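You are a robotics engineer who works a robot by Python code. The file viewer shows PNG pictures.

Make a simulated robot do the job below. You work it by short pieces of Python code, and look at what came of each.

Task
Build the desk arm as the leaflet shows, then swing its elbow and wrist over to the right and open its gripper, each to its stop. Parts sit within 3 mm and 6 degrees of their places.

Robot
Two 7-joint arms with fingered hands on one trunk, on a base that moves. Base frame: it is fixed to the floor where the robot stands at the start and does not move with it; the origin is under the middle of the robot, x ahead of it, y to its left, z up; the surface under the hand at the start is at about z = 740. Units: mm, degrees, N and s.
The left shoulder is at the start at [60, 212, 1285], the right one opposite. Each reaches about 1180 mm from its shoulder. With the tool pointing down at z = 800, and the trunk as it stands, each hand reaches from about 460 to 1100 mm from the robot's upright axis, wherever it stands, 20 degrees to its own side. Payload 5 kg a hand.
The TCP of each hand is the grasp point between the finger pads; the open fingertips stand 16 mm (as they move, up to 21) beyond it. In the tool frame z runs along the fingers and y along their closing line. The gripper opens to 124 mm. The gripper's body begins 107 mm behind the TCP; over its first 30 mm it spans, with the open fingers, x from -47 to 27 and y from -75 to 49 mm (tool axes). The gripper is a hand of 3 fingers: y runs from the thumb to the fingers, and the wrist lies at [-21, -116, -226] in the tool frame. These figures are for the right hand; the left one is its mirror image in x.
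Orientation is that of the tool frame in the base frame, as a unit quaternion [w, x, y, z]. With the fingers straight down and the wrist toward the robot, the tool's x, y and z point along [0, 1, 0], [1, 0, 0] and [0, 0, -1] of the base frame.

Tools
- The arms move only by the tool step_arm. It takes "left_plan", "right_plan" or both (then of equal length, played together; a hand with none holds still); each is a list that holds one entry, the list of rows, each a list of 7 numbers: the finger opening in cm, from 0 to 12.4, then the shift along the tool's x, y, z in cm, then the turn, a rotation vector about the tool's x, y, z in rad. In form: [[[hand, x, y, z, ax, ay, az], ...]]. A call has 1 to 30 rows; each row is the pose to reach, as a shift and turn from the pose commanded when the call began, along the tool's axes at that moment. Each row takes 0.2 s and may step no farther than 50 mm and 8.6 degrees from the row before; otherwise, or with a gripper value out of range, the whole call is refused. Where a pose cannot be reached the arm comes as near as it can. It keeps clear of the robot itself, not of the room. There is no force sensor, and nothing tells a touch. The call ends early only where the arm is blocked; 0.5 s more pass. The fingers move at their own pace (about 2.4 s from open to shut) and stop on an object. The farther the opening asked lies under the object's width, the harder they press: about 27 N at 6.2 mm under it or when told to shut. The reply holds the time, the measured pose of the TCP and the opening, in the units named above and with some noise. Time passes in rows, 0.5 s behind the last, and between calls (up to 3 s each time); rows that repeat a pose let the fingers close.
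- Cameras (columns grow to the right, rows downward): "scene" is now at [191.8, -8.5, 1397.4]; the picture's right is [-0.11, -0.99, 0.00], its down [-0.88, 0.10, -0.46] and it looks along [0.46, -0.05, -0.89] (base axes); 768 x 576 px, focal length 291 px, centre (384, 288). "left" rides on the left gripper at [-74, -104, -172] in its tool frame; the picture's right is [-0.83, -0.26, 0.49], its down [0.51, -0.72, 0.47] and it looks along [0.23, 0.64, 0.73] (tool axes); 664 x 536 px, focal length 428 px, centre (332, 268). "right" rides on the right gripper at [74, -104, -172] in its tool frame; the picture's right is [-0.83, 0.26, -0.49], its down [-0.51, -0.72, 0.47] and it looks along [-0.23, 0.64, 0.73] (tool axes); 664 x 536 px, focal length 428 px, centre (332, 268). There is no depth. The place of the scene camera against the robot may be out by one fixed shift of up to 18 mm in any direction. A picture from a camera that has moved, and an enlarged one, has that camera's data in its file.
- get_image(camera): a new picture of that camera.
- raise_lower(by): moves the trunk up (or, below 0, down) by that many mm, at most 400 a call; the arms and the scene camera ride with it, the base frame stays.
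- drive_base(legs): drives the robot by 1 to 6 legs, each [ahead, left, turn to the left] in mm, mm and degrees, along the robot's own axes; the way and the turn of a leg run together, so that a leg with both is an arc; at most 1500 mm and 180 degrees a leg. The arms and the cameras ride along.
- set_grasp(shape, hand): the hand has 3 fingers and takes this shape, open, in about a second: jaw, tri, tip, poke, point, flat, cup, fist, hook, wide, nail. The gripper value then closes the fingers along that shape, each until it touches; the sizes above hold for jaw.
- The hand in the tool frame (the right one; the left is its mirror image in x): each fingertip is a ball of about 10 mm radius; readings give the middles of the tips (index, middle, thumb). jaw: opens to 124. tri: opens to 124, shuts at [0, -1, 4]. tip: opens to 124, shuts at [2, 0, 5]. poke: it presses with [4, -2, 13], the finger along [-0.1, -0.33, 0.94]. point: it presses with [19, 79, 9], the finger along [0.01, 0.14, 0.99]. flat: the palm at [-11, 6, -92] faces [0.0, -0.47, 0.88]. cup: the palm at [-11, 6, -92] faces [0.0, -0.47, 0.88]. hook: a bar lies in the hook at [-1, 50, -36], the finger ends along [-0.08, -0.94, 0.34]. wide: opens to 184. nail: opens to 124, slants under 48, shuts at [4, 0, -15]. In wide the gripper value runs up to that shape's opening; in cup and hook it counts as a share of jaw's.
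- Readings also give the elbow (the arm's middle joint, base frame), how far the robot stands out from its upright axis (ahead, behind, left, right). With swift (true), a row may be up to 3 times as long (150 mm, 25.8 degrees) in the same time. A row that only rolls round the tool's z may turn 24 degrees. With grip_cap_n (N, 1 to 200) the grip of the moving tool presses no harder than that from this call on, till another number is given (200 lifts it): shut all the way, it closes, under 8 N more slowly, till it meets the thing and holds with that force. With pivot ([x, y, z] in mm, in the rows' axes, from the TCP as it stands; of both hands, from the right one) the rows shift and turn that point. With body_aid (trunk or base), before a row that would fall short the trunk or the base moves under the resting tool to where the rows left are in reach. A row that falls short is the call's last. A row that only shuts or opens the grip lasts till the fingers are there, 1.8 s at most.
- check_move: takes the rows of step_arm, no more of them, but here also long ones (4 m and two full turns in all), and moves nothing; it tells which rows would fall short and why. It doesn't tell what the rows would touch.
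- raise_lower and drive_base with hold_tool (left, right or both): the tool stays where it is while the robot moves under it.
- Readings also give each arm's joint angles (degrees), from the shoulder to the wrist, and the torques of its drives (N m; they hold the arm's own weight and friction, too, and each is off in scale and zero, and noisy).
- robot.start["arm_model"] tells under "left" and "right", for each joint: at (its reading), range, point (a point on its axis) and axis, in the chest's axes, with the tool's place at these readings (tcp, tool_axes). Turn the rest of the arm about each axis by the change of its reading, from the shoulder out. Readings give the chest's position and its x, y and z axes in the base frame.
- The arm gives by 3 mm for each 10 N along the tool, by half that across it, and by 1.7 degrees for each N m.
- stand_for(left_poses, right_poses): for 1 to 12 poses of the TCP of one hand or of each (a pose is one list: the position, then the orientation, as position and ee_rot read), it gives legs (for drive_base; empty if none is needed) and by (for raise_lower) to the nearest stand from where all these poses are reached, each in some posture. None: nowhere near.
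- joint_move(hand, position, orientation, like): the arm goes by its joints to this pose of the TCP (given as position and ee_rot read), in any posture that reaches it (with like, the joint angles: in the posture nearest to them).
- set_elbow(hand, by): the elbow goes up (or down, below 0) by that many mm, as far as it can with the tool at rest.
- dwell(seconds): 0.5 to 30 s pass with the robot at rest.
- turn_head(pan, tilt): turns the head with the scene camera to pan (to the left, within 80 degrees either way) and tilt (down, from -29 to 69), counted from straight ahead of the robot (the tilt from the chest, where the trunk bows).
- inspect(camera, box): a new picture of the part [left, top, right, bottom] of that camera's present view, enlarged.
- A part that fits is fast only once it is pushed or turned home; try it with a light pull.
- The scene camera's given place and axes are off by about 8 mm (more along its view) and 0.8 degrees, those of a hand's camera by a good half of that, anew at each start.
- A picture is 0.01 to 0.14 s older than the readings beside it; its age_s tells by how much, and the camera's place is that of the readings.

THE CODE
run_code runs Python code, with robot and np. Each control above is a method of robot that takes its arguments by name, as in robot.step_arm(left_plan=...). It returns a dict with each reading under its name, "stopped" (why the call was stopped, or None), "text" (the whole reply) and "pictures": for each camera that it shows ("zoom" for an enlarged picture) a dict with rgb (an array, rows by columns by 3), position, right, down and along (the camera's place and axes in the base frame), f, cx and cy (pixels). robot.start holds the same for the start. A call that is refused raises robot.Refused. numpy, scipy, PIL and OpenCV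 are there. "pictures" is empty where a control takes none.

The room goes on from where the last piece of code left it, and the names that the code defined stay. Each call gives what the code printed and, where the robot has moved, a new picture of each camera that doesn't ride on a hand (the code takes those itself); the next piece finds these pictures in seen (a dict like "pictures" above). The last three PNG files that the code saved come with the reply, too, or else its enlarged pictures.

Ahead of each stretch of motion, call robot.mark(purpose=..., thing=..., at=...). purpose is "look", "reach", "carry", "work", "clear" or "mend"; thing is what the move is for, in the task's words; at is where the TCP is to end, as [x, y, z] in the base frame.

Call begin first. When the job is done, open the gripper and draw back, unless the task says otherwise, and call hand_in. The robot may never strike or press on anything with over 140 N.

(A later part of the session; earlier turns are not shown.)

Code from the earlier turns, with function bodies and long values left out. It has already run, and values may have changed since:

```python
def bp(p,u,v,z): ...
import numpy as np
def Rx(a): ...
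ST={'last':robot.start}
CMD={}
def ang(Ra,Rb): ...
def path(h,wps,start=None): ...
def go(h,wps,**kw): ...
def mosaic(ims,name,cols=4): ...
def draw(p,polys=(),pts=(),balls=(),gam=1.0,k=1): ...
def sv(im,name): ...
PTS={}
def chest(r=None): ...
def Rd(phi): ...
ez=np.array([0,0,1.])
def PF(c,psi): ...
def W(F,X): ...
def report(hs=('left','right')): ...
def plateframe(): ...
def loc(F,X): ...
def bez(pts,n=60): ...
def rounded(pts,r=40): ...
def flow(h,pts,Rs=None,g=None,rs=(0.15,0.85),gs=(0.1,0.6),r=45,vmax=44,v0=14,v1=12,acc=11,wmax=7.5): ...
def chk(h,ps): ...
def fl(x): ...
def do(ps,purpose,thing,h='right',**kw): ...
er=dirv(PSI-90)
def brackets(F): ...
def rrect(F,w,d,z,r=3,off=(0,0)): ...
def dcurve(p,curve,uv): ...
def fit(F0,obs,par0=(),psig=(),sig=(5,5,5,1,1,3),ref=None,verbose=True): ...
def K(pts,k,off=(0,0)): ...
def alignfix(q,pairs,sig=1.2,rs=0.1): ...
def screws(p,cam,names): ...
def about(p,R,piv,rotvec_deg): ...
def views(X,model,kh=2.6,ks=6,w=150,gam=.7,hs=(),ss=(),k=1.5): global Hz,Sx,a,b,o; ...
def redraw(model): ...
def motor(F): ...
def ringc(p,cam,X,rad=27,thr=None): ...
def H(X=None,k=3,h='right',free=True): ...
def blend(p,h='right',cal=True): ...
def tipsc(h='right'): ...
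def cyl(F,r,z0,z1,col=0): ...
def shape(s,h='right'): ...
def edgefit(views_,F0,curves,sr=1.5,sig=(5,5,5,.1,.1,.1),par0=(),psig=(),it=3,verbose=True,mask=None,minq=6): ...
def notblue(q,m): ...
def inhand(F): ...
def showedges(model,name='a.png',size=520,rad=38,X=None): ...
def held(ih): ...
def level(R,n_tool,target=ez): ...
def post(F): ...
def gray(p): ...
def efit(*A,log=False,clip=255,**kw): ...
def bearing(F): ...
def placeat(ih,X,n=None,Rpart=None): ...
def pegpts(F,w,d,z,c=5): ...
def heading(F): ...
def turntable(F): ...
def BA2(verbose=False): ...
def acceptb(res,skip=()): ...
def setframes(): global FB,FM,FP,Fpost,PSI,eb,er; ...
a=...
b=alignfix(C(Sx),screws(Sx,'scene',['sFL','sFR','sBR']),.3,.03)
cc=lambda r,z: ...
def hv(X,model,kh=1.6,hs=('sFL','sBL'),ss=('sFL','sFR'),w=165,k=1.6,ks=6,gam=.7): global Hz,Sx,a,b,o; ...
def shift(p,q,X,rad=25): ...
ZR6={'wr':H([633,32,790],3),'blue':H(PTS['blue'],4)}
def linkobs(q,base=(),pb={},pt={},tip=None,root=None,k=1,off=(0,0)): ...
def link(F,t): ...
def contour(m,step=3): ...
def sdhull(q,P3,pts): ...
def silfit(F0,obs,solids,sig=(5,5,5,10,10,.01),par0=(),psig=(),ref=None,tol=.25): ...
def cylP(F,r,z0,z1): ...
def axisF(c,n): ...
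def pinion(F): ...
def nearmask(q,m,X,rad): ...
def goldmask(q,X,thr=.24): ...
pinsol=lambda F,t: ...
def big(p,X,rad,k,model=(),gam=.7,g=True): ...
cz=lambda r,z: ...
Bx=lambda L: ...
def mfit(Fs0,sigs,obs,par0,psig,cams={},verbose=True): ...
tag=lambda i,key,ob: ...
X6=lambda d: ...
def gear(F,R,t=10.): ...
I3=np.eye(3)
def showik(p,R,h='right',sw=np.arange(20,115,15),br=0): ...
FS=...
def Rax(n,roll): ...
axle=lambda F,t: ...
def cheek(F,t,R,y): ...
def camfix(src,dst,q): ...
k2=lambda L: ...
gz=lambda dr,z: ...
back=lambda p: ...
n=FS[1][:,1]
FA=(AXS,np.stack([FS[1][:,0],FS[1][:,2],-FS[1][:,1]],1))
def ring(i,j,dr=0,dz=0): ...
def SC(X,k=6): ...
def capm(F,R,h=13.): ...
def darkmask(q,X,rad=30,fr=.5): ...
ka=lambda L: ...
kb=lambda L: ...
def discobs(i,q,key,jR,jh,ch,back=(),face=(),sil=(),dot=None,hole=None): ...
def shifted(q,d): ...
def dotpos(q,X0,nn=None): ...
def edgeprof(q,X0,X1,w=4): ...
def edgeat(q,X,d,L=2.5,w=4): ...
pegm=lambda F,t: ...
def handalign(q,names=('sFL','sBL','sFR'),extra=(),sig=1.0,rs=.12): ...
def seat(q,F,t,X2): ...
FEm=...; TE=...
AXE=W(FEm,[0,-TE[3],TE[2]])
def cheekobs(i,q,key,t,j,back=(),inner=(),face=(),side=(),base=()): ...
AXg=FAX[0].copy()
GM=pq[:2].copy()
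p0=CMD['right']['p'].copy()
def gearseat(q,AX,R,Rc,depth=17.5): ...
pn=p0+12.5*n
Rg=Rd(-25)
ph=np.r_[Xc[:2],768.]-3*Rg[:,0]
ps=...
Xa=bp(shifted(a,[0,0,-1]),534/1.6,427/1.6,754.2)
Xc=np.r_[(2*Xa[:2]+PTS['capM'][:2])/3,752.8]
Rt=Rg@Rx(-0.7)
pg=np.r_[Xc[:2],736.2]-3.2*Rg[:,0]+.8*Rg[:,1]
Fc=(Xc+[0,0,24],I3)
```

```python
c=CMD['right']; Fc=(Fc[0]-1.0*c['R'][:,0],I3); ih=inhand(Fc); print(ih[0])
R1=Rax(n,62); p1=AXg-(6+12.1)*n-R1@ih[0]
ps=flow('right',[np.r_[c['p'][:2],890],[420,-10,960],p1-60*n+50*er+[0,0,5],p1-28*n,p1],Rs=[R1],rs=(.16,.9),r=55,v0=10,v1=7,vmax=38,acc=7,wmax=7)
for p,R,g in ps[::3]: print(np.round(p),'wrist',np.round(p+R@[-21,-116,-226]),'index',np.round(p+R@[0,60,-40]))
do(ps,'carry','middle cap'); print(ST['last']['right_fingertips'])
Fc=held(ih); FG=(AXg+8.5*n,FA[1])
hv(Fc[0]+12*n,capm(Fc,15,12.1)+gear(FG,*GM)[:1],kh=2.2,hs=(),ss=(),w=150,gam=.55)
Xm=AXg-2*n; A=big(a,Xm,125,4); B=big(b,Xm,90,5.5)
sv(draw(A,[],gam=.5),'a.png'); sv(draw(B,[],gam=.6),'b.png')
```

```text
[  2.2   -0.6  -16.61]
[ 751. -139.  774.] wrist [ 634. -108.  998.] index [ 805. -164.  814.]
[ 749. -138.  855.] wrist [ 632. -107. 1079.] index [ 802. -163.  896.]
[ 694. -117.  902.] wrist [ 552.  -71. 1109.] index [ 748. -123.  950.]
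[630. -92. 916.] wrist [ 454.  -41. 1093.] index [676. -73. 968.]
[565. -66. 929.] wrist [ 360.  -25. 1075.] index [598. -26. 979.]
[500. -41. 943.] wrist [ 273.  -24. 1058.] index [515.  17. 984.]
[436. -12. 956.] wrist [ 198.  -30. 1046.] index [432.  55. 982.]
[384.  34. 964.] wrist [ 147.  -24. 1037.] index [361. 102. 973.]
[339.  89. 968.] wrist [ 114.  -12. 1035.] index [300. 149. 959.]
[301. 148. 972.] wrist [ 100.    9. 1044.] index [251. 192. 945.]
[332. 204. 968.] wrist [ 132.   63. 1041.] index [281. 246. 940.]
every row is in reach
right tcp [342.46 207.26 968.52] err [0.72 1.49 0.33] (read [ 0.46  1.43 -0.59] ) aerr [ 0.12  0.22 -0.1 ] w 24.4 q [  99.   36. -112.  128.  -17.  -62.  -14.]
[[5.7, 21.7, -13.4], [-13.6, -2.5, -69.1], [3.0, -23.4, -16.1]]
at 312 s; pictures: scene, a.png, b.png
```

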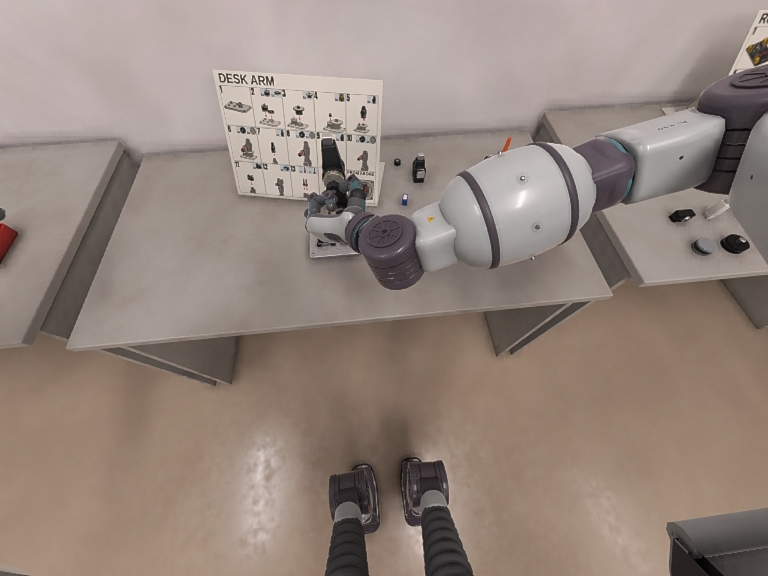

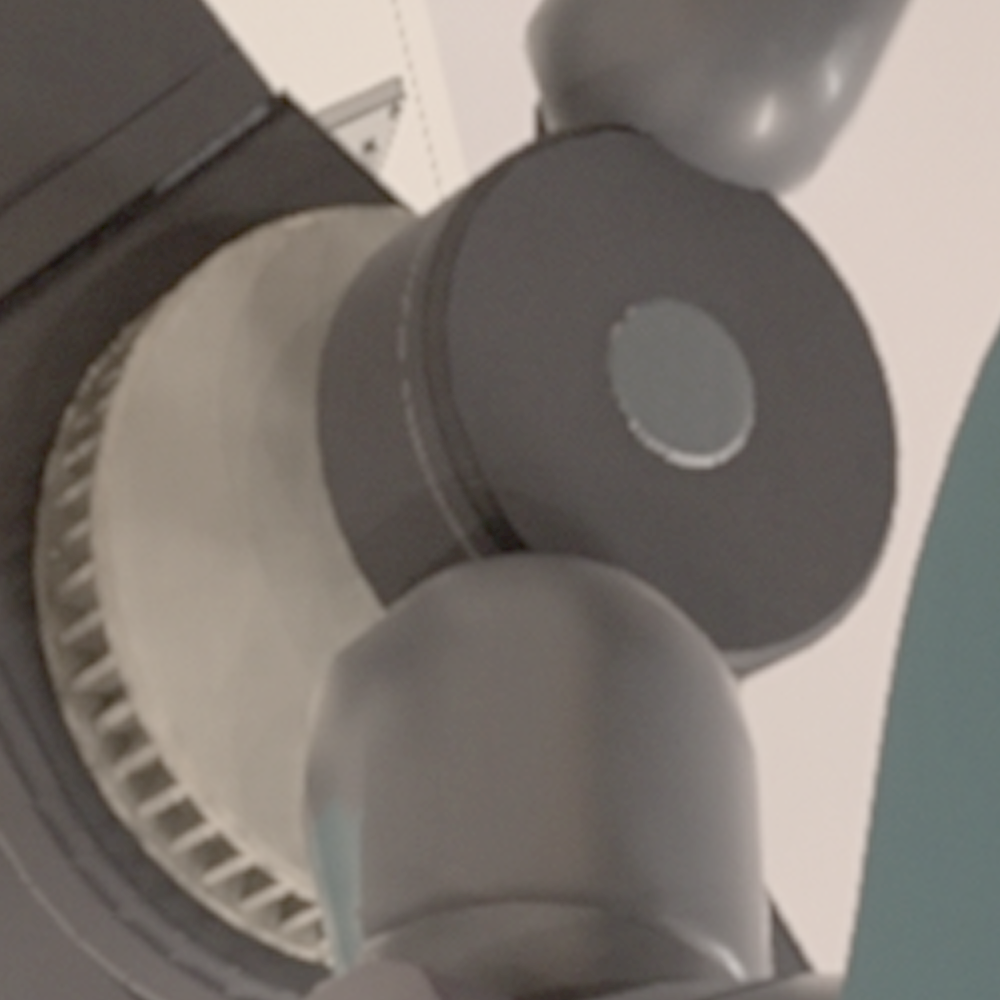

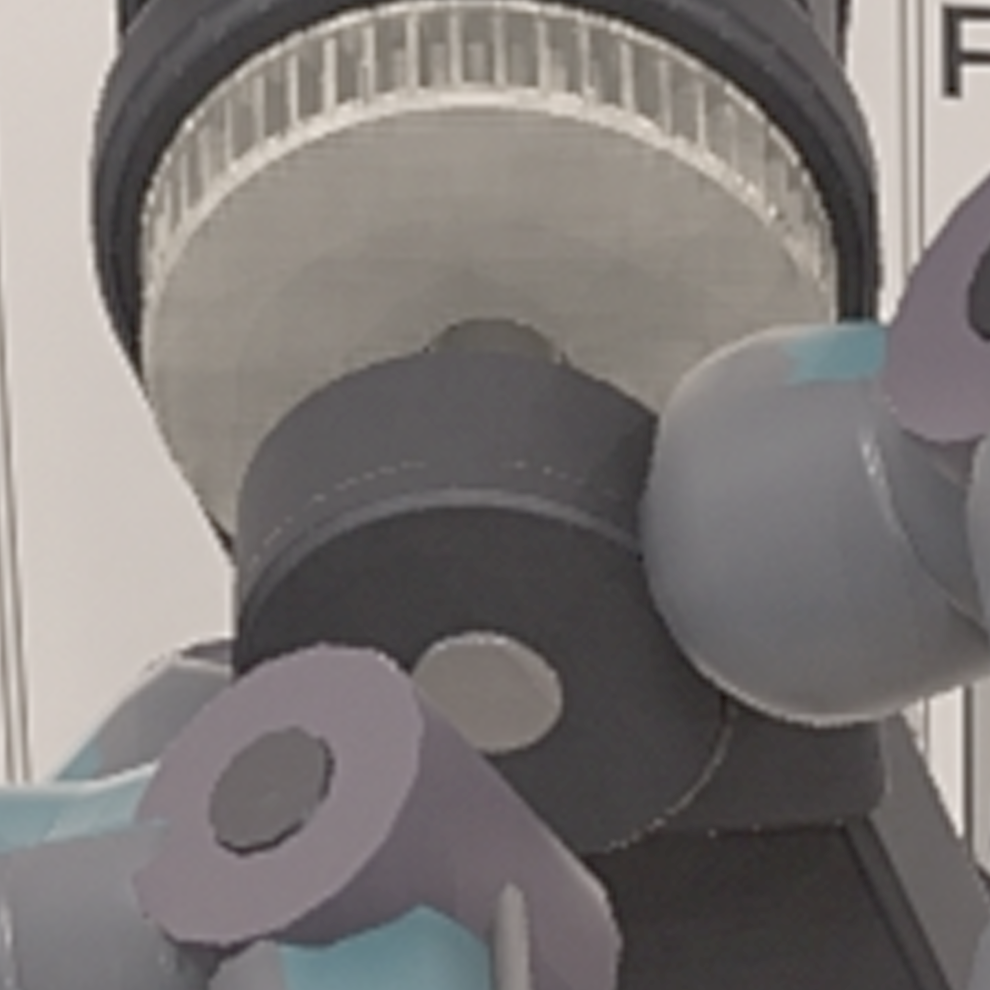

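```python
ob=discobs(0,A,'h',0,1,.5,back=[(75,385),(42,470),(35,560),(52,660),(100,770),(175,875),(270,945)],face=[(122,410),(104,490),(108,590),(140,700),(200,800),(290,875)],sil=[(150,310),(210,252),(280,217),(350,205),(400,207)])
ob+=discobs(0,B,'s',0,1,.5,back=[(150,185),(200,110),(300,38),(400,6),(600,17),(700,65),(800,165)],face=[(175,270),(250,183),(360,125),(490,107),(610,128),(720,190),(800,280)],sil=[(143,350),(160,425),(205,505),(838,315)])
ob+=discobs(1,A,'h',2,3,1.,back=[(385,245),(340,305),(318,390),(325,480),(352,558),(382,603)],face=[(470,235),(448,310),(452,390),(478,470),(520,540)],sil=[(510,158),(560,133),(610,124),(800,222),(860,310),(893,410),(896,490),(870,580),(820,635)],dot=(681,382))
ob+=discobs(1,B,'s',2,3,1.,back=[(243,480),(290,408),(370,364),(470,349),(570,367),(650,410)],face=[(262,612),(320,548),(400,514),(475,507),(560,521),(635,558)],sil=[(234,660),(590,855),(650,828),(700,780),(727,715)],dot=(487,692))
(FGq,Fq),pq=mfit([FG,Fc],[(.3,.4,1,.3,.3,.01),(4,4,4,10,10,.01)],ob,[20.9,9.2,14.7,12.15],[.3,.2,.5,.2],cams=dict(h=1.2,s=.05))
FAX=(FGq[0]-8.5*n,FS[1]); print('gear',loc((AXg,FS[1]),FGq[0]))
print('front',loc(FAX,Fq[0]),'lead face',loc(FAX,W(Fq,[0,0,-pq[3]])),'axis',FS[1].T@-Fq[1][:,2]*57.3)
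```

```text
pose 0 [351.19 206.25 966.57] head -159.95 axis [-55.83 -12.9   -0.07] sd [0.12 0.36 0.44 0.28 0.31 0.01]
pose 1 [326.69 202.15 966.01] head -78.92 axis [-56.12 -11.54   0.72] sd [0.35 0.21 0.43 0.48 0.79 0.01]
par [21.08  9.06 14.9  12.25] sd [0.12 0.18 0.07 0.16]
cams {'h': array([ 0.73, -0.8 , -0.45]), 's': array([-0.,  0.,  0.])}
res [ 0.07 -0.05 -0.29 -0.55 -0.7  -0.23  0.16 -0.39 -0.11  0.09  0.37  0.62  0.38  0.3   0.2   0.13  0.05  0.03  0.4   0.06 -0.05  0.01  0.15  0.02 -0.01 -0.15
 -0.25 -0.04  0.09  0.06 -0.34 -0.44  0.19 -0.22 -0.28  0.48 -0.04 -0.03 -0.02 -0.02  0.03 -0.12 -0.21 -0.03  0.04  0.07  0.13 -0.02  0.04  0.17 -0.03 -0.05
 -0.05 -0.05  0.04 -0.01  0.06 -0.03 -0.02  0.13  0.08  0.09  0.05  0.   -0.04 -0.06 -0.05 -0.08 -0.07 -0.11  0.15  0.12  0.13 -0.01 -0.1  -0.16  0.17]
gear [0.08 7.82 0.03]
front [ -1.47 -16.29  -0.54] lead face [-1.2  -4.04 -0.71] axis [ 1.26 57.28 -0.79]
at 312 s; pictures: none, as the robot has not moved
```

```python
ih=inhand(Fq); ihl=inhand((W(Fq,[0,0,-pq[3]]),Fq[1])); AXc=FAX[0].copy()
pa,Ra=placeat(ihl,AXc-2*n-.15*ez,n=-n); print(pa,ang(Ra,CMD['right']['R']))
do(path('right',[dict(p=pa,R=Ra,n=2),dict(p=pa+6.5*n,v=2.2)]),'carry','middle cap')
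Fc=held(ih)
hv(Fc[0]+12*n,capm(Fc,14.9,12.2)+gear(FGq,*GM)[:1],kh=2.2,hs=(),ss=(),w=120,gam=.55); print(ST['last']['right_fingertips'])
```

```text
[343.94 205.12 968.79] 1.49076862884232
every row is in reach
right tcp [350.48 206.98 969.8 ] err [0.2  0.41 1.  ] (read [ 0.42 -1.27 -0.5 ] ) aerr [ 0.08  0.21 -0.05] w 24.4 q [  99.   36. -112.  127.  -18.  -60.  -14.]
[[5.7, 21.7, -13.4], [-13.1, -3.7, -68.3], [3.0, -23.4, -16.1]]
at 314 s; pictures: scene, a.png, b.png
```

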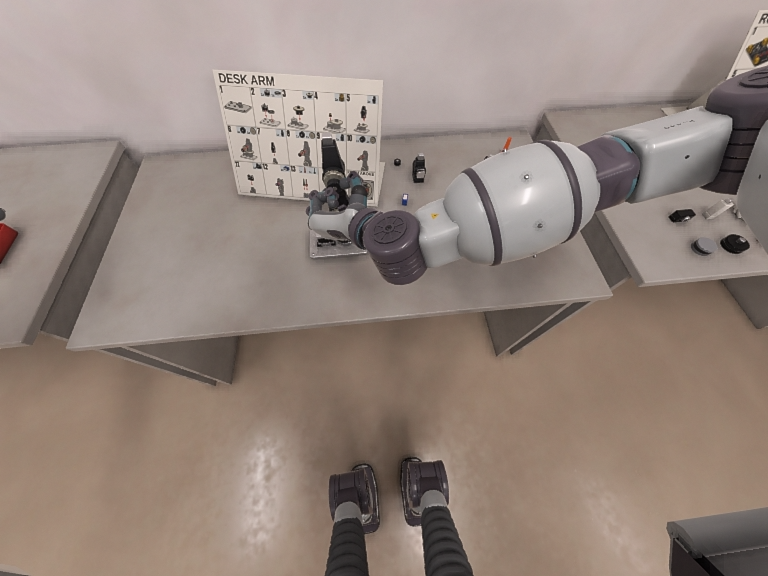

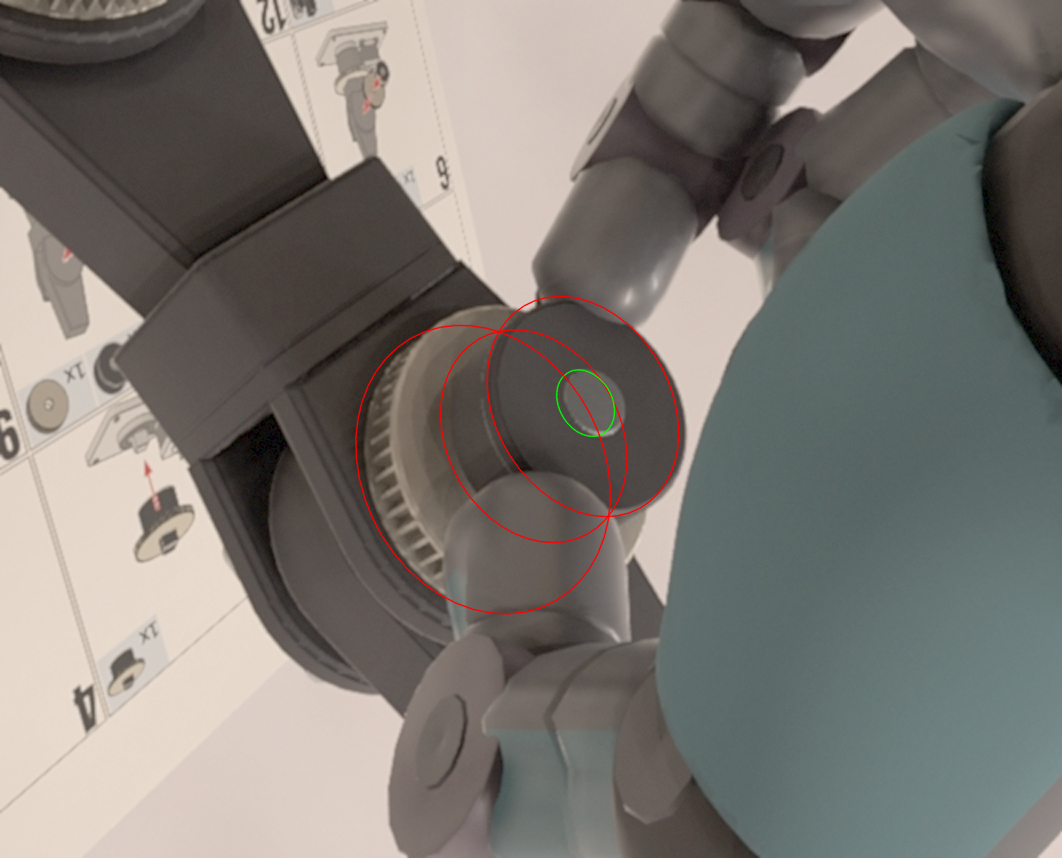

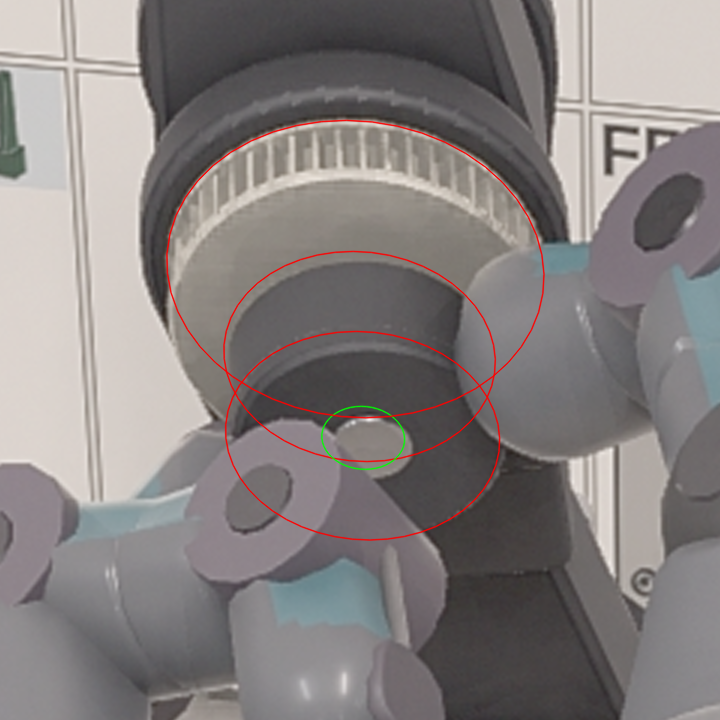

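```python
p0=CMD['right']['p'].copy(); Xv=AXc+3*n
def capseat(q,AX,Rc,Rg_):
    cb=edgeat(q,AX+7*n+Rc*ez,n,4,3); gb=edgeat(q,AX+17.5*n+Rg_*ez,n,2,3); return 'cap',round(7+cb,2),'gear',round(17.5+gb,2),'rel',round(cb-gb,2)
S0=SC(Xv); print(capseat(S0,AXc,14.8,20.9))
do(path('right',[dict(p=p0+6.5*n,v=3.3)]),'work','middle cap'); Sa=SC(Xv); print(capseat(Sa,AXc,14.8,20.9))
do(path('right',[dict(p=p0+11*n,v=2.3)]),'work','middle cap'); Sb=SC(Xv); print(capseat(Sb,AXc,14.8,20.9),ST['last']['right_fingertips'])
do(path('right',[dict(p=p0+.3*n,v=4)]),'work','middle cap'); Sc=SC(Xv); print(capseat(Sc,AXc,14.8,20.9),ST['last']['right_fingertips'])
mosaic([draw(big(q,Xv,95,2.7),[],gam=.6) for q in (Sa,Sb,Sc)],'a.png')
```

```text
('cap', np.float64(7.55), 'gear', np.float64(17.65), 'rel', np.float64(0.4))
every row is in reach
right tcp [356.14 209.43 969.94] err [-0.47  1.42  1.13] (read [-1.71 -0.22 -0.01] ) aerr [ 0.12  0.2  -0.1 ] w 24.8 q [ 100.   36. -112.  126.  -18.  -59.  -14.]
('cap', np.float64(7.94), 'gear', np.float64(17.83), 'rel', np.float64(0.61))
every row is in reach
right tcp [356.19 209.22 969.8 ] err [-4.81  0.2   0.99] (read [-5.3  -0.42 -1.01] ) aerr [0.13 0.35 0.1 ] w 25.4 q [ 100.   36. -112.  126.  -18.  -58.  -13.]
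('cap', np.float64(8.47), 'gear', np.float64(18.41), 'rel', np.float64(0.56)) [[5.1, 21.6, -16.7], [-13.3, -2.5, -70.7], [3.1, -23.2, -17.0]]
every row is in reach
right tcp [351.88 208.68 970.22] err [1.31 2.05 1.42] (read [ 1.83  0.97 -1.  ] ) aerr [ 0.15  0.16 -0.12] w 23.7 q [ 100.   36. -112.  127.  -18.  -60.  -13.]
('cap', np.float64(7.32), 'gear', np.float64(17.17), 'rel', np.float64(0.65)) [[4.8, 22.4, -13.3], [-13.3, -2.5, -70.7], [2.6, -23.7, -16.5]]
at 316 s; pictures: scene, a.png
```

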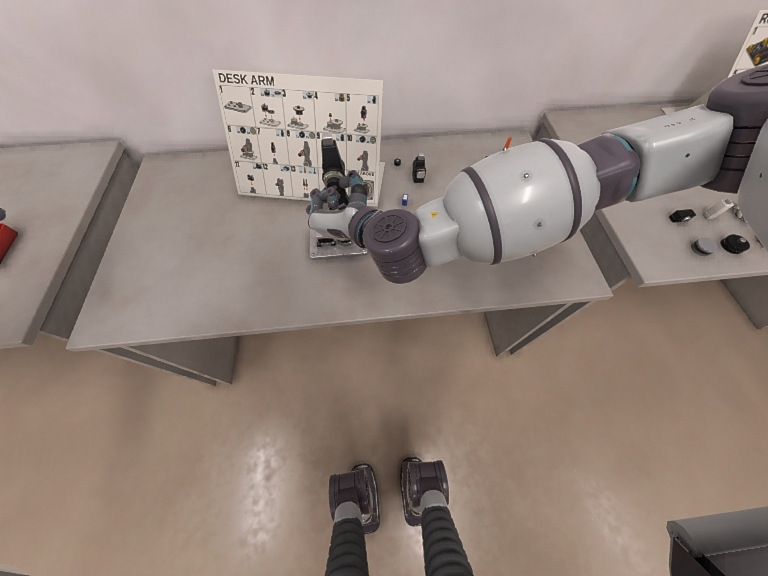

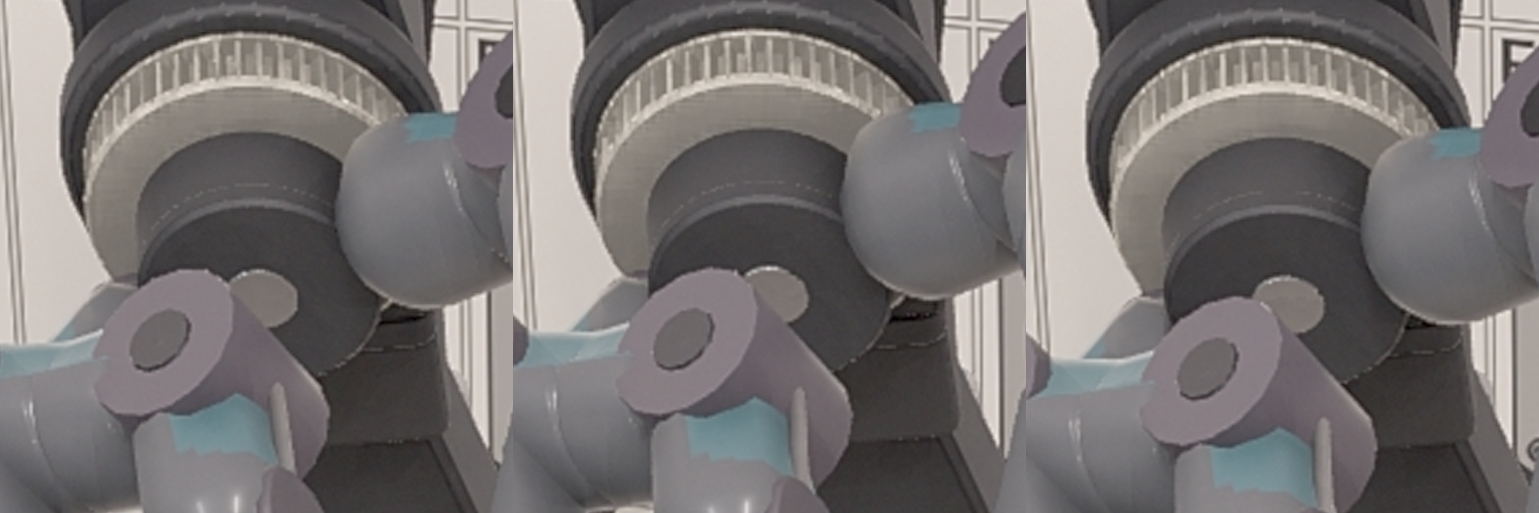

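```python
mosaic([draw(big(q,Xv,95,2.7),[(np.array([AXc+3*n+14.8*ez,AXc+11*n+14.8*ez]),1)],gam=.6) for q in (S0,Sa,Sc)],'a.png')
for q in (S0,Sa,Sc): print(np.round(edgeprof(q,AXc+1*n+14.8*ez,AXc+11*n+14.8*ez)[::8]))
```

```text
[45. 45. 44. 45. 67. 72. 72. 71. 71. 71. 73. 74. 75. 75. 78. 80. 80. 81. 84. 84. 85. 86.]
[45. 44. 44. 43. 42. 42. 41. 41. 40. 39. 38. 37. 37. 34. 32. 58. 73. 71. 74. 75. 81. 83.]
[43. 44. 43. 42. 42. 42. 41. 39. 39. 38. 38. 37. 35. 38. 72. 80. 72. 77. 80. 84. 87. 87.]
at 316 s; pictures: a.png
```

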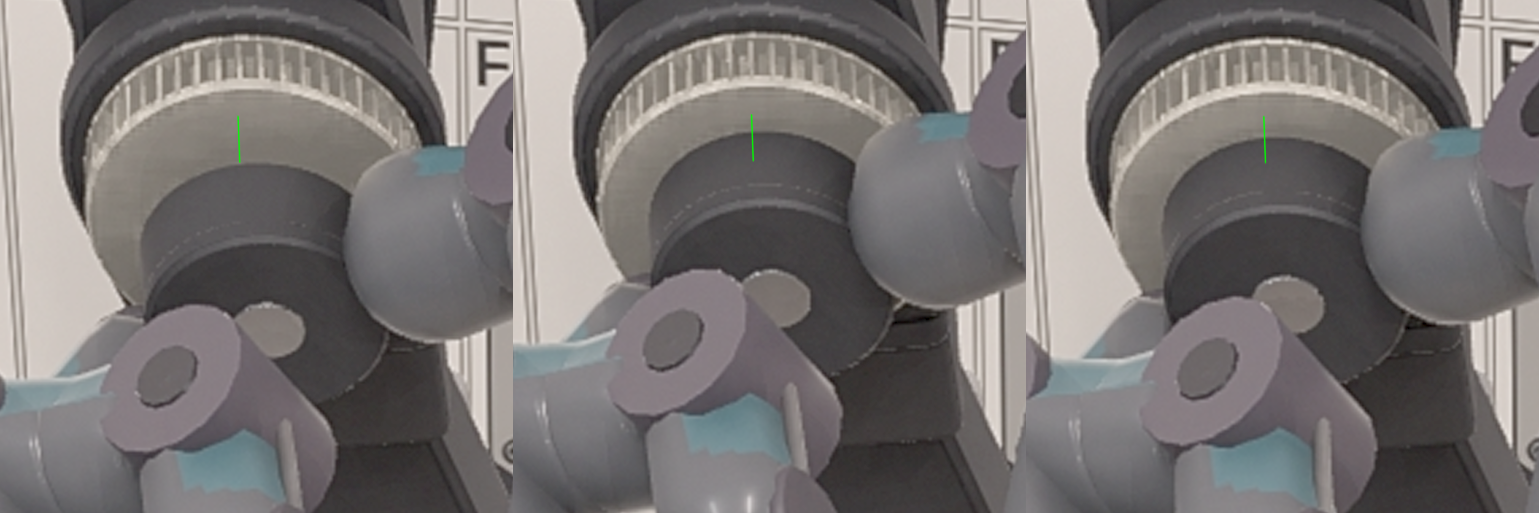

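```python
ch=chest()
FW=PF([632,32,740.3],192); TW=np.array([31,39,41,37.6,76,15,12,92,3.5])
print('pick'); showik(W(FW,[0,0,74]),Rd(12),br=-1)
FPE=(W(FEm,[0,0,TE[4]]),FEm[1]); print(FPE[0])
for phi in (100,150,193):
    print('put',phi); showik(FPE[0]+[0,0,90],Rd(phi),sw=np.arange(50,135,12))
q=SC(W(FW,[0,0,45])); sv(draw(big(q,W(FW,[0,0,45]),130,3.7),link(FW,TW),gam=.5),'a.png')
q=ZR6['wr']; print(type(q),q.keys()); sv(draw(q,link(FW,TW),gam=.5,k=1.5),'b.png')
```

```text
pick
   20 [ 58.  12. -16.  79.  10. -74.  15.] 35 [ 140. -199.  919.]
   35 [ 62.  20. -29.  79.  19. -72.  25.] 43 [ 164. -256.  950.]
   50 [ 68.  28. -44.  79.  27. -68.  35.] 47 [ 191. -302.  994.]
   65 [ 76.  33. -60.  79.  34. -63.  44.] 52 [ 218. -334. 1049.]
   80 [ 87.  37. -78.  79.  41. -57.  53.] 58 [ 244. -349. 1111.]
   95 [ 98.  37. -96.  79.  47. -50.  62.] 51 [ 266. -347. 1176.]
   110 [ 109.   35. -115.   79.   52.  -42.   71.] 32 [ 284. -327. 1240.]
[ 380.24  213.04 1032.33]
put 100
   50 [ 87.  23. -46.  98. -97.  90. 157.] 15 [ 272. -242. 1113.]
   50 [ 87.  23. -46.  98.  83. -90. -23.] 25 [ 272. -242. 1113.]
   62 [ 95.  28. -57.  98. -89.  81. 157.] 15 [ 284. -278. 1168.]
   62 [ 95.  28. -57.  98.  91. -81. -23.] 34 [ 284. -278. 1168.]
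   74 [104.  32. -70.  98. -81.  72. 156.] 16 [ 289. -303. 1230.]
   74 [104.  32. -70.  98.  99. -72. -24.] 43 [ 289. -303. 1230.]
   86 [-66. 146.  96.  98. -73.  63. 154.] 0 [ 289. -317. 1296.]
   86 [-66. 146.  96.  98. 107. -63. -26.] 0 [ 289. -317. 1296.]
   86 [114.  34. -84.  98. -73.  63. 154.] 18 [ 289. -317. 1296.]
   86 [114.  34. -84.  98. 107. -63. -26.] 46 [ 289. -317. 1296.]
   98 [-56. 146.  82.  98. -63.  54. 150.] 1 [ 282. -317. 1363.]
   98 [-56. 146.  82.  98. 117. -54. -30.] 1 [ 282. -317. 1363.]
   98 [124.  34. -98.  98. -63.  54. 150.] 22 [ 282. -317. 1363.]
   98 [124.  34. -98.  98. 117. -54. -30.] 46 [ 282. -317. 1363.]
   110 [ 134.   32. -112.   98.  -51.   46.  144.] 28 [ 269. -306. 1428.]
   110 [ 134.   32. -112.   98.  129.  -46.  -36.] 35 [ 269. -306. 1428.]
   122 [ 143.   27. -124.   98.  -37.   40.  134.] 23 [ 251. -281. 1488.]
   122 [ 143.   27. -124.   98.  143.  -40.  -46.] 21 [ 251. -281. 1488.]
   134 [ 151.   22. -136.   98.  -18.   35.  120.] 11 [ 229. -246. 1541.]
   134 [ 151.   22. -136.   98.  162.  -35.  -60.] 2 [ 229. -246. 1541.]
put 150
   50 [ 93.  14. -49.  79. -79. 111. 111.] 4 [ 288. -166. 1148.]
   50 [  93.   14.  -49.   79.  101. -111.  -69.] 4 [ 288. -166. 1148.]
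   62 [ 99.  18. -60.  79. -71. 103. 109.] 12 [ 299. -195. 1194.]
   62 [  99.   18.  -60.   79.  109. -103.  -71.] 12 [ 299. -195. 1194.]
   74 [107.  21. -72.  79. -62.  96. 106.] 19 [ 305. -215. 1245.]
   74 [107.  21. -72.  79. 118. -96. -74.] 19 [ 305. -215. 1245.]
   86 [114.  23. -84.  79. -53.  89. 102.] 26 [ 306. -226. 1299.]
   86 [114.  23. -84.  79. 127. -89. -78.] 26 [ 306. -226. 1299.]
   98 [122.  23. -97.  79. -44.  83.  96.] 32 [ 301. -226. 1355.]
   98 [122.  23. -97.  79. 136. -83. -84.] 28 [ 301. -226. 1355.]
   110 [ 130.   21. -109.   79.  -34.   78.   90.] 37 [ 290. -217. 1408.]
   110 [ 130.   21. -109.   79.  146.  -78.  -90.] 18 [ 290. -217. 1408.]
   122 [ 137.   18. -121.   79.  -23.   74.   83.] 26 [ 275. -197. 1458.]
   122 [ 137.   18. -121.   79.  157.  -74.  -97.] 7 [ 275. -197. 1458.]
   134 [ 143.   13. -132.   79.  -12.   72.   75.] 15 [ 256. -169. 1501.]
put 193
   86 [115.  13. -85.  70. -57. 114.  66.] 1 [ 306. -141. 1301.]
   86 [ 115.   13.  -85.   70.  123. -114. -114.] 1 [ 306. -141. 1301.]
   98 [121.  13. -96.  70. -49. 108.  62.] 7 [ 302. -142. 1350.]
   98 [ 121.   13.  -96.   70.  131. -108. -118.] 7 [ 302. -142. 1350.]
   110 [ 128.   11. -107.   70.  -41.  103.   57.] 12 [ 292. -134. 1397.]
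   110 [ 128.   11. -107.   70.  139. -103. -123.] 12 [ 292. -134. 1397.]
   122 [ 134.    9. -119.   70.  -32.   99.   51.] 16 [ 277. -119. 1440.]
   122 [ 134.    9. -119.   70.  148.  -99. -129.] 16 [ 277. -119. 1440.]
   134 [ 140.    5. -129.   70.  -23.   96.   44.] 18 [ 258.  -95. 1479.]
   134 [ 140.    5. -129.   70.  157.  -96. -136.] 7 [ 258.  -95. 1479.]
<class 'dict'> dict_keys(['position', 'right', 'down', 'along', 'f', 'cx', 'cy', 'age_s', 'rgb', 'c'])
at 316 s; pictures: a.png, b.png
```

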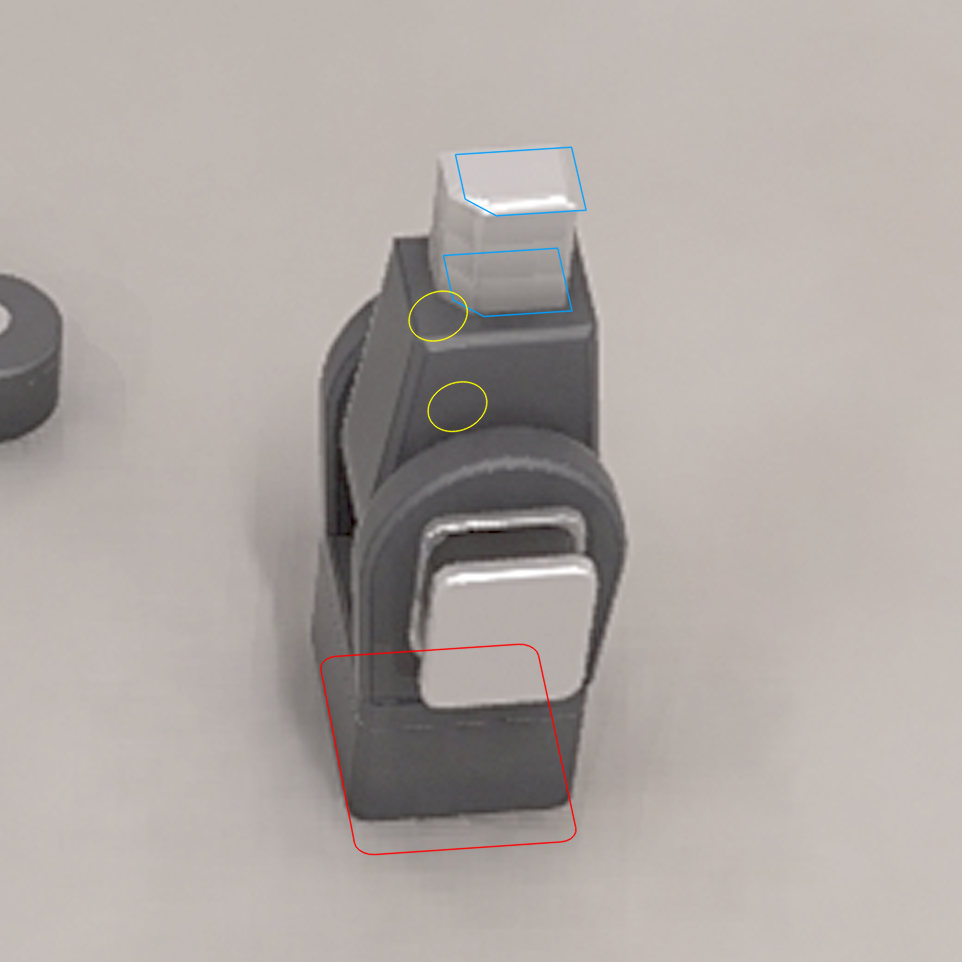

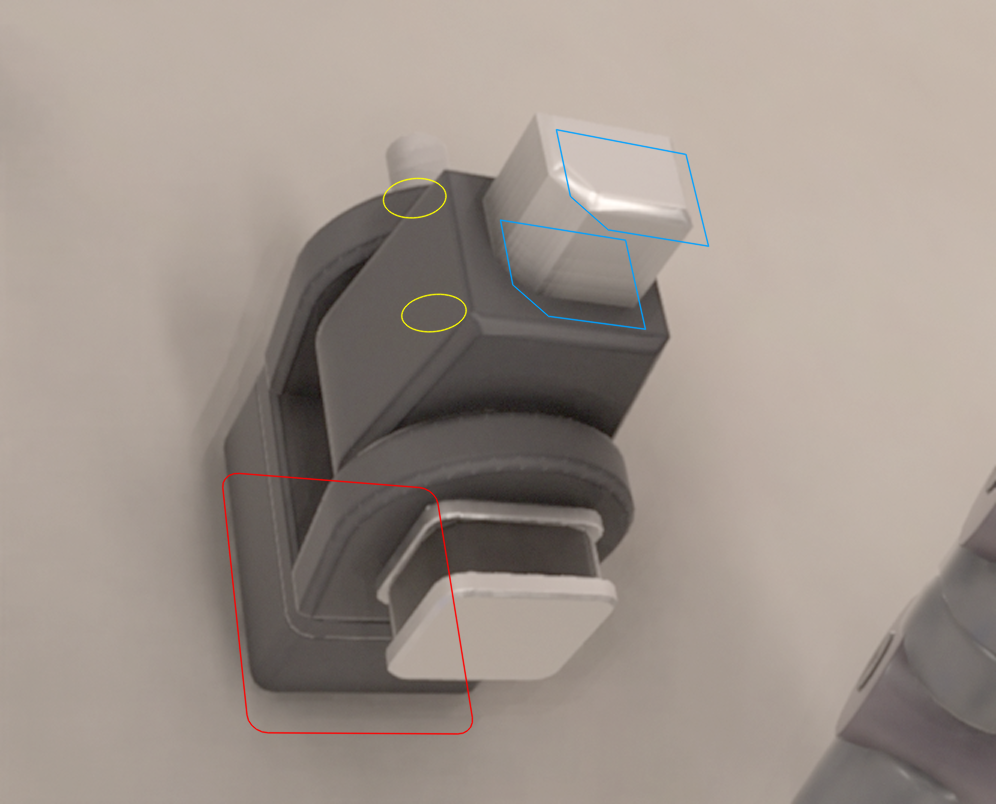

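```python
import inspect, linecache
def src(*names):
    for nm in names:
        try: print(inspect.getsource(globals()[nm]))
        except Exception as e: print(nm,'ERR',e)
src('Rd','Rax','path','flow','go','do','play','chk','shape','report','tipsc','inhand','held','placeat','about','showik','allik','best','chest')
```

```text
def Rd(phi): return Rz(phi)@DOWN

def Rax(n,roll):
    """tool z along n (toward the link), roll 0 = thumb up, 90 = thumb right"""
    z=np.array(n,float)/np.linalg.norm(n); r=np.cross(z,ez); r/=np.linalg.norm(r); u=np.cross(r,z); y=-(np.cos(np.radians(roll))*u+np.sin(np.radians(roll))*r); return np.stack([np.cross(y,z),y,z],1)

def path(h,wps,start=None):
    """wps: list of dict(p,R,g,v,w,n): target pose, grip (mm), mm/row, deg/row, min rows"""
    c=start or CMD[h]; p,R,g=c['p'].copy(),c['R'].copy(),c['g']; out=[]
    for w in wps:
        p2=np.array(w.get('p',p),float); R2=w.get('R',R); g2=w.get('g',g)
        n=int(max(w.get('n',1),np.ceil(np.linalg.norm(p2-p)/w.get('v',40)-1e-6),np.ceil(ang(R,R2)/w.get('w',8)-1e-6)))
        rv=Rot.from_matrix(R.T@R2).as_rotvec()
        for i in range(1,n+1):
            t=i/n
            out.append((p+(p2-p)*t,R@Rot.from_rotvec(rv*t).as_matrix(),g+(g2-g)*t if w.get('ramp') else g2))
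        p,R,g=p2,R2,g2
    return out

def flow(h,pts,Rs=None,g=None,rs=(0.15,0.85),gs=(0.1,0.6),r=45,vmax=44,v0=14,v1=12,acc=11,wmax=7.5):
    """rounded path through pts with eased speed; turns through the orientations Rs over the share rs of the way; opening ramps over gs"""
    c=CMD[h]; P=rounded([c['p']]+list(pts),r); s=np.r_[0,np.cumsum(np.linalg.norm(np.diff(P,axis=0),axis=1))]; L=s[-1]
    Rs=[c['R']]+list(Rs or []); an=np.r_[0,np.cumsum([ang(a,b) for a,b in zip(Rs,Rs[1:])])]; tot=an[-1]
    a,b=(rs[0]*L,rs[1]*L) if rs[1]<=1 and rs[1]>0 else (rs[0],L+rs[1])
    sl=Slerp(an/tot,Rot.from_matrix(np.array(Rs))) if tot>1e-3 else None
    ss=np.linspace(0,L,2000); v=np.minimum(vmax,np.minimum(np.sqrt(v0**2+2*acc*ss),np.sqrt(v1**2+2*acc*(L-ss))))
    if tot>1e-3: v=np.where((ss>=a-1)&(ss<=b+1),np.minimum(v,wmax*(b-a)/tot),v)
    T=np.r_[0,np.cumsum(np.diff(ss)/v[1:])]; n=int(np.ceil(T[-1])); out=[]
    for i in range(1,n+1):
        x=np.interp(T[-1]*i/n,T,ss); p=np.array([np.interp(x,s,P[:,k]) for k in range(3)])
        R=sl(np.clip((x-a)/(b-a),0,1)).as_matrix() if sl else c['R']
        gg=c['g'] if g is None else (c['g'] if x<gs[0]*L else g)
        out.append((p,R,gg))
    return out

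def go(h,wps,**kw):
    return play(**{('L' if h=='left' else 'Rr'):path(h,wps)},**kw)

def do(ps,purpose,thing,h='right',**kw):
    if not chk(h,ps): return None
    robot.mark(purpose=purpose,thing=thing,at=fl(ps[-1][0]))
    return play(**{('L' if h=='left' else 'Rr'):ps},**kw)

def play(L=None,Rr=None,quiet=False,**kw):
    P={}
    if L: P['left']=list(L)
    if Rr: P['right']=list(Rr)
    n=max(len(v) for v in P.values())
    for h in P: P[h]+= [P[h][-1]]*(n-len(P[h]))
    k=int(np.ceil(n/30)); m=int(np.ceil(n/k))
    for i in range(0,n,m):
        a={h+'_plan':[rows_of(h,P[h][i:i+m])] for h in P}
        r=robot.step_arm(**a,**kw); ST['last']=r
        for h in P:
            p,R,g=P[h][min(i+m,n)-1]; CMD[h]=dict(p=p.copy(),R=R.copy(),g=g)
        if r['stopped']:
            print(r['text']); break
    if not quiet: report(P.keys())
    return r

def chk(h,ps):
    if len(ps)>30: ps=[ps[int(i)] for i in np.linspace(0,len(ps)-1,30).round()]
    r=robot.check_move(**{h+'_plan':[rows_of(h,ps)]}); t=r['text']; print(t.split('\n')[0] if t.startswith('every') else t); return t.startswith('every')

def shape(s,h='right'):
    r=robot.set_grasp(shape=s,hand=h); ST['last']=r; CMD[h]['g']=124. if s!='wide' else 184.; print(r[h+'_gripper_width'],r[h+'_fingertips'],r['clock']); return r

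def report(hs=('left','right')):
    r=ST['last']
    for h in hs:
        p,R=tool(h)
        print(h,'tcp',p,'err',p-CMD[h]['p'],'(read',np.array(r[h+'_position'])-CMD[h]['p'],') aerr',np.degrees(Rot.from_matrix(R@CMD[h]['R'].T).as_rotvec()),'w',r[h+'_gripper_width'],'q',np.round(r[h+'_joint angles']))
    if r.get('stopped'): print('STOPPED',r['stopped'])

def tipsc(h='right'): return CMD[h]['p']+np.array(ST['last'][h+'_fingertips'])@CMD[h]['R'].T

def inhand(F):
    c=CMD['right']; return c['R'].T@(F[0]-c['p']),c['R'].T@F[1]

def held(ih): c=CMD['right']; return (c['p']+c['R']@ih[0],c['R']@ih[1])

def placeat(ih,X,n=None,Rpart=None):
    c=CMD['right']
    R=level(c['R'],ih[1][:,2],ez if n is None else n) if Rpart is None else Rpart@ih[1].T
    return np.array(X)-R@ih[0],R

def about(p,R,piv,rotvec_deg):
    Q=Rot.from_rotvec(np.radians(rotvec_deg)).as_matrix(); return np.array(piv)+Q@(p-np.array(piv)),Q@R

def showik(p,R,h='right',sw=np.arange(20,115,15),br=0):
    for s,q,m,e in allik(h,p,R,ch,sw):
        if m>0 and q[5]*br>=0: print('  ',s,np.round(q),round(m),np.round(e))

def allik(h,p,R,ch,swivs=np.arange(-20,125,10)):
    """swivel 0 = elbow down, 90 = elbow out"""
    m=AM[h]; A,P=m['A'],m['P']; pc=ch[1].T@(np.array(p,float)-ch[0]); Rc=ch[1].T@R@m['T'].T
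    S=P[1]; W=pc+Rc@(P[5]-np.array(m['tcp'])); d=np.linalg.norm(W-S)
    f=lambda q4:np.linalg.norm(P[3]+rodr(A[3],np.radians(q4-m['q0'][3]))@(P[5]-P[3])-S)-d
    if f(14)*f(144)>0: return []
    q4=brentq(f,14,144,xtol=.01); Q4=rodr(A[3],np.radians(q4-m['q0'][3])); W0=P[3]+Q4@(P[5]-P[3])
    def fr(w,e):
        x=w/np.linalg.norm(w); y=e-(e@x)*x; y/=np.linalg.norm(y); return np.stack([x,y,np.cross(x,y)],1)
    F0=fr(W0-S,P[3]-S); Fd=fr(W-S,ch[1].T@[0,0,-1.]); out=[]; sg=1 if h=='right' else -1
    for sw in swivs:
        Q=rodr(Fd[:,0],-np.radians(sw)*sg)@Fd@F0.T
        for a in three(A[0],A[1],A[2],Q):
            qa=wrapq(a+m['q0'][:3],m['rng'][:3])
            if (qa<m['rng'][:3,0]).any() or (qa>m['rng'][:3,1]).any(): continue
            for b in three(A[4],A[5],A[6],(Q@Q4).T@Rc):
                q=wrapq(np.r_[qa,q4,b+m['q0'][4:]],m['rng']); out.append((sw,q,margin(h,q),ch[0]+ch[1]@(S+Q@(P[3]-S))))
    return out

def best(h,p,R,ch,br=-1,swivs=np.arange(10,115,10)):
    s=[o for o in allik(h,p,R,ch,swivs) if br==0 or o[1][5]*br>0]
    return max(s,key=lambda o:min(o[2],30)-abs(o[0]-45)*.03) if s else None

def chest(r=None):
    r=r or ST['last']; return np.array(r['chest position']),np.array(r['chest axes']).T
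at 316 s; pictures: none, as the robot has not moved
```

```python
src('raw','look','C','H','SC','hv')
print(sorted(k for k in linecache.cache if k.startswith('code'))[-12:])
print(FW,TW)
q=SC(FW[0]+[0,0,40],6); print(q['rgb'].shape,q['position'],q['f'])
sv(draw(q,link(FW,TW),gam=.7,k=2),'a.png')
sv(draw(ZR6['wr'],link(FW,TW),gam=.7,k=2),'b.png'); print(ZR6['wr']['position'],ZR6['wr']['f'])
Swr=q
```

```text
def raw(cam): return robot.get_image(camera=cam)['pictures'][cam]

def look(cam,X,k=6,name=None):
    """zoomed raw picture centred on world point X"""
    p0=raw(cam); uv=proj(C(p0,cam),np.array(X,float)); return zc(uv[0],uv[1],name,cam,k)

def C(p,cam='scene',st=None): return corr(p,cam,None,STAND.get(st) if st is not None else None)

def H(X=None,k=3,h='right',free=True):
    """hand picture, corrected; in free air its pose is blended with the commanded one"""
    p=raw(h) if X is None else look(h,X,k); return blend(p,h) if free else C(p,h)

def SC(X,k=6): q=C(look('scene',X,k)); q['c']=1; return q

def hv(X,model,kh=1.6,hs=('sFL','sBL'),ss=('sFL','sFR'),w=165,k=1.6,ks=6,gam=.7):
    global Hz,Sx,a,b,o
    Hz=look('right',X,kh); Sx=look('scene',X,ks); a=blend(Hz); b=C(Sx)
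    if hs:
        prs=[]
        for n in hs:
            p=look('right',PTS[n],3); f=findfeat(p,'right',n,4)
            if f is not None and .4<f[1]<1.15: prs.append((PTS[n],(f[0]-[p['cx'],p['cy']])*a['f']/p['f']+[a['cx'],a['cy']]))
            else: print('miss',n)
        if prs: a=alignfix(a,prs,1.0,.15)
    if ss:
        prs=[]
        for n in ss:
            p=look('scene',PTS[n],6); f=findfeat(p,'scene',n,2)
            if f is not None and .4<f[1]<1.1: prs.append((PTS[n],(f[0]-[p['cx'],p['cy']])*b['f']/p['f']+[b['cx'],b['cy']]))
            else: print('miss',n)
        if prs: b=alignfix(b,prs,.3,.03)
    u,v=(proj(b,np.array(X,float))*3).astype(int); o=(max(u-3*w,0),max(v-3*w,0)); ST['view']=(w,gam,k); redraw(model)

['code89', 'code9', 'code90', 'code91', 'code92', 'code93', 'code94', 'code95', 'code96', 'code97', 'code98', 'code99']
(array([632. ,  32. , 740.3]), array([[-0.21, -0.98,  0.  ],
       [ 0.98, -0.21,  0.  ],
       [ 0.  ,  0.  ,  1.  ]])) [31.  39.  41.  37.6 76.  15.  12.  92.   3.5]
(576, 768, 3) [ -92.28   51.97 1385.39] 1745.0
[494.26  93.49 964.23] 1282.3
at 316 s; pictures: a.png, b.png
```

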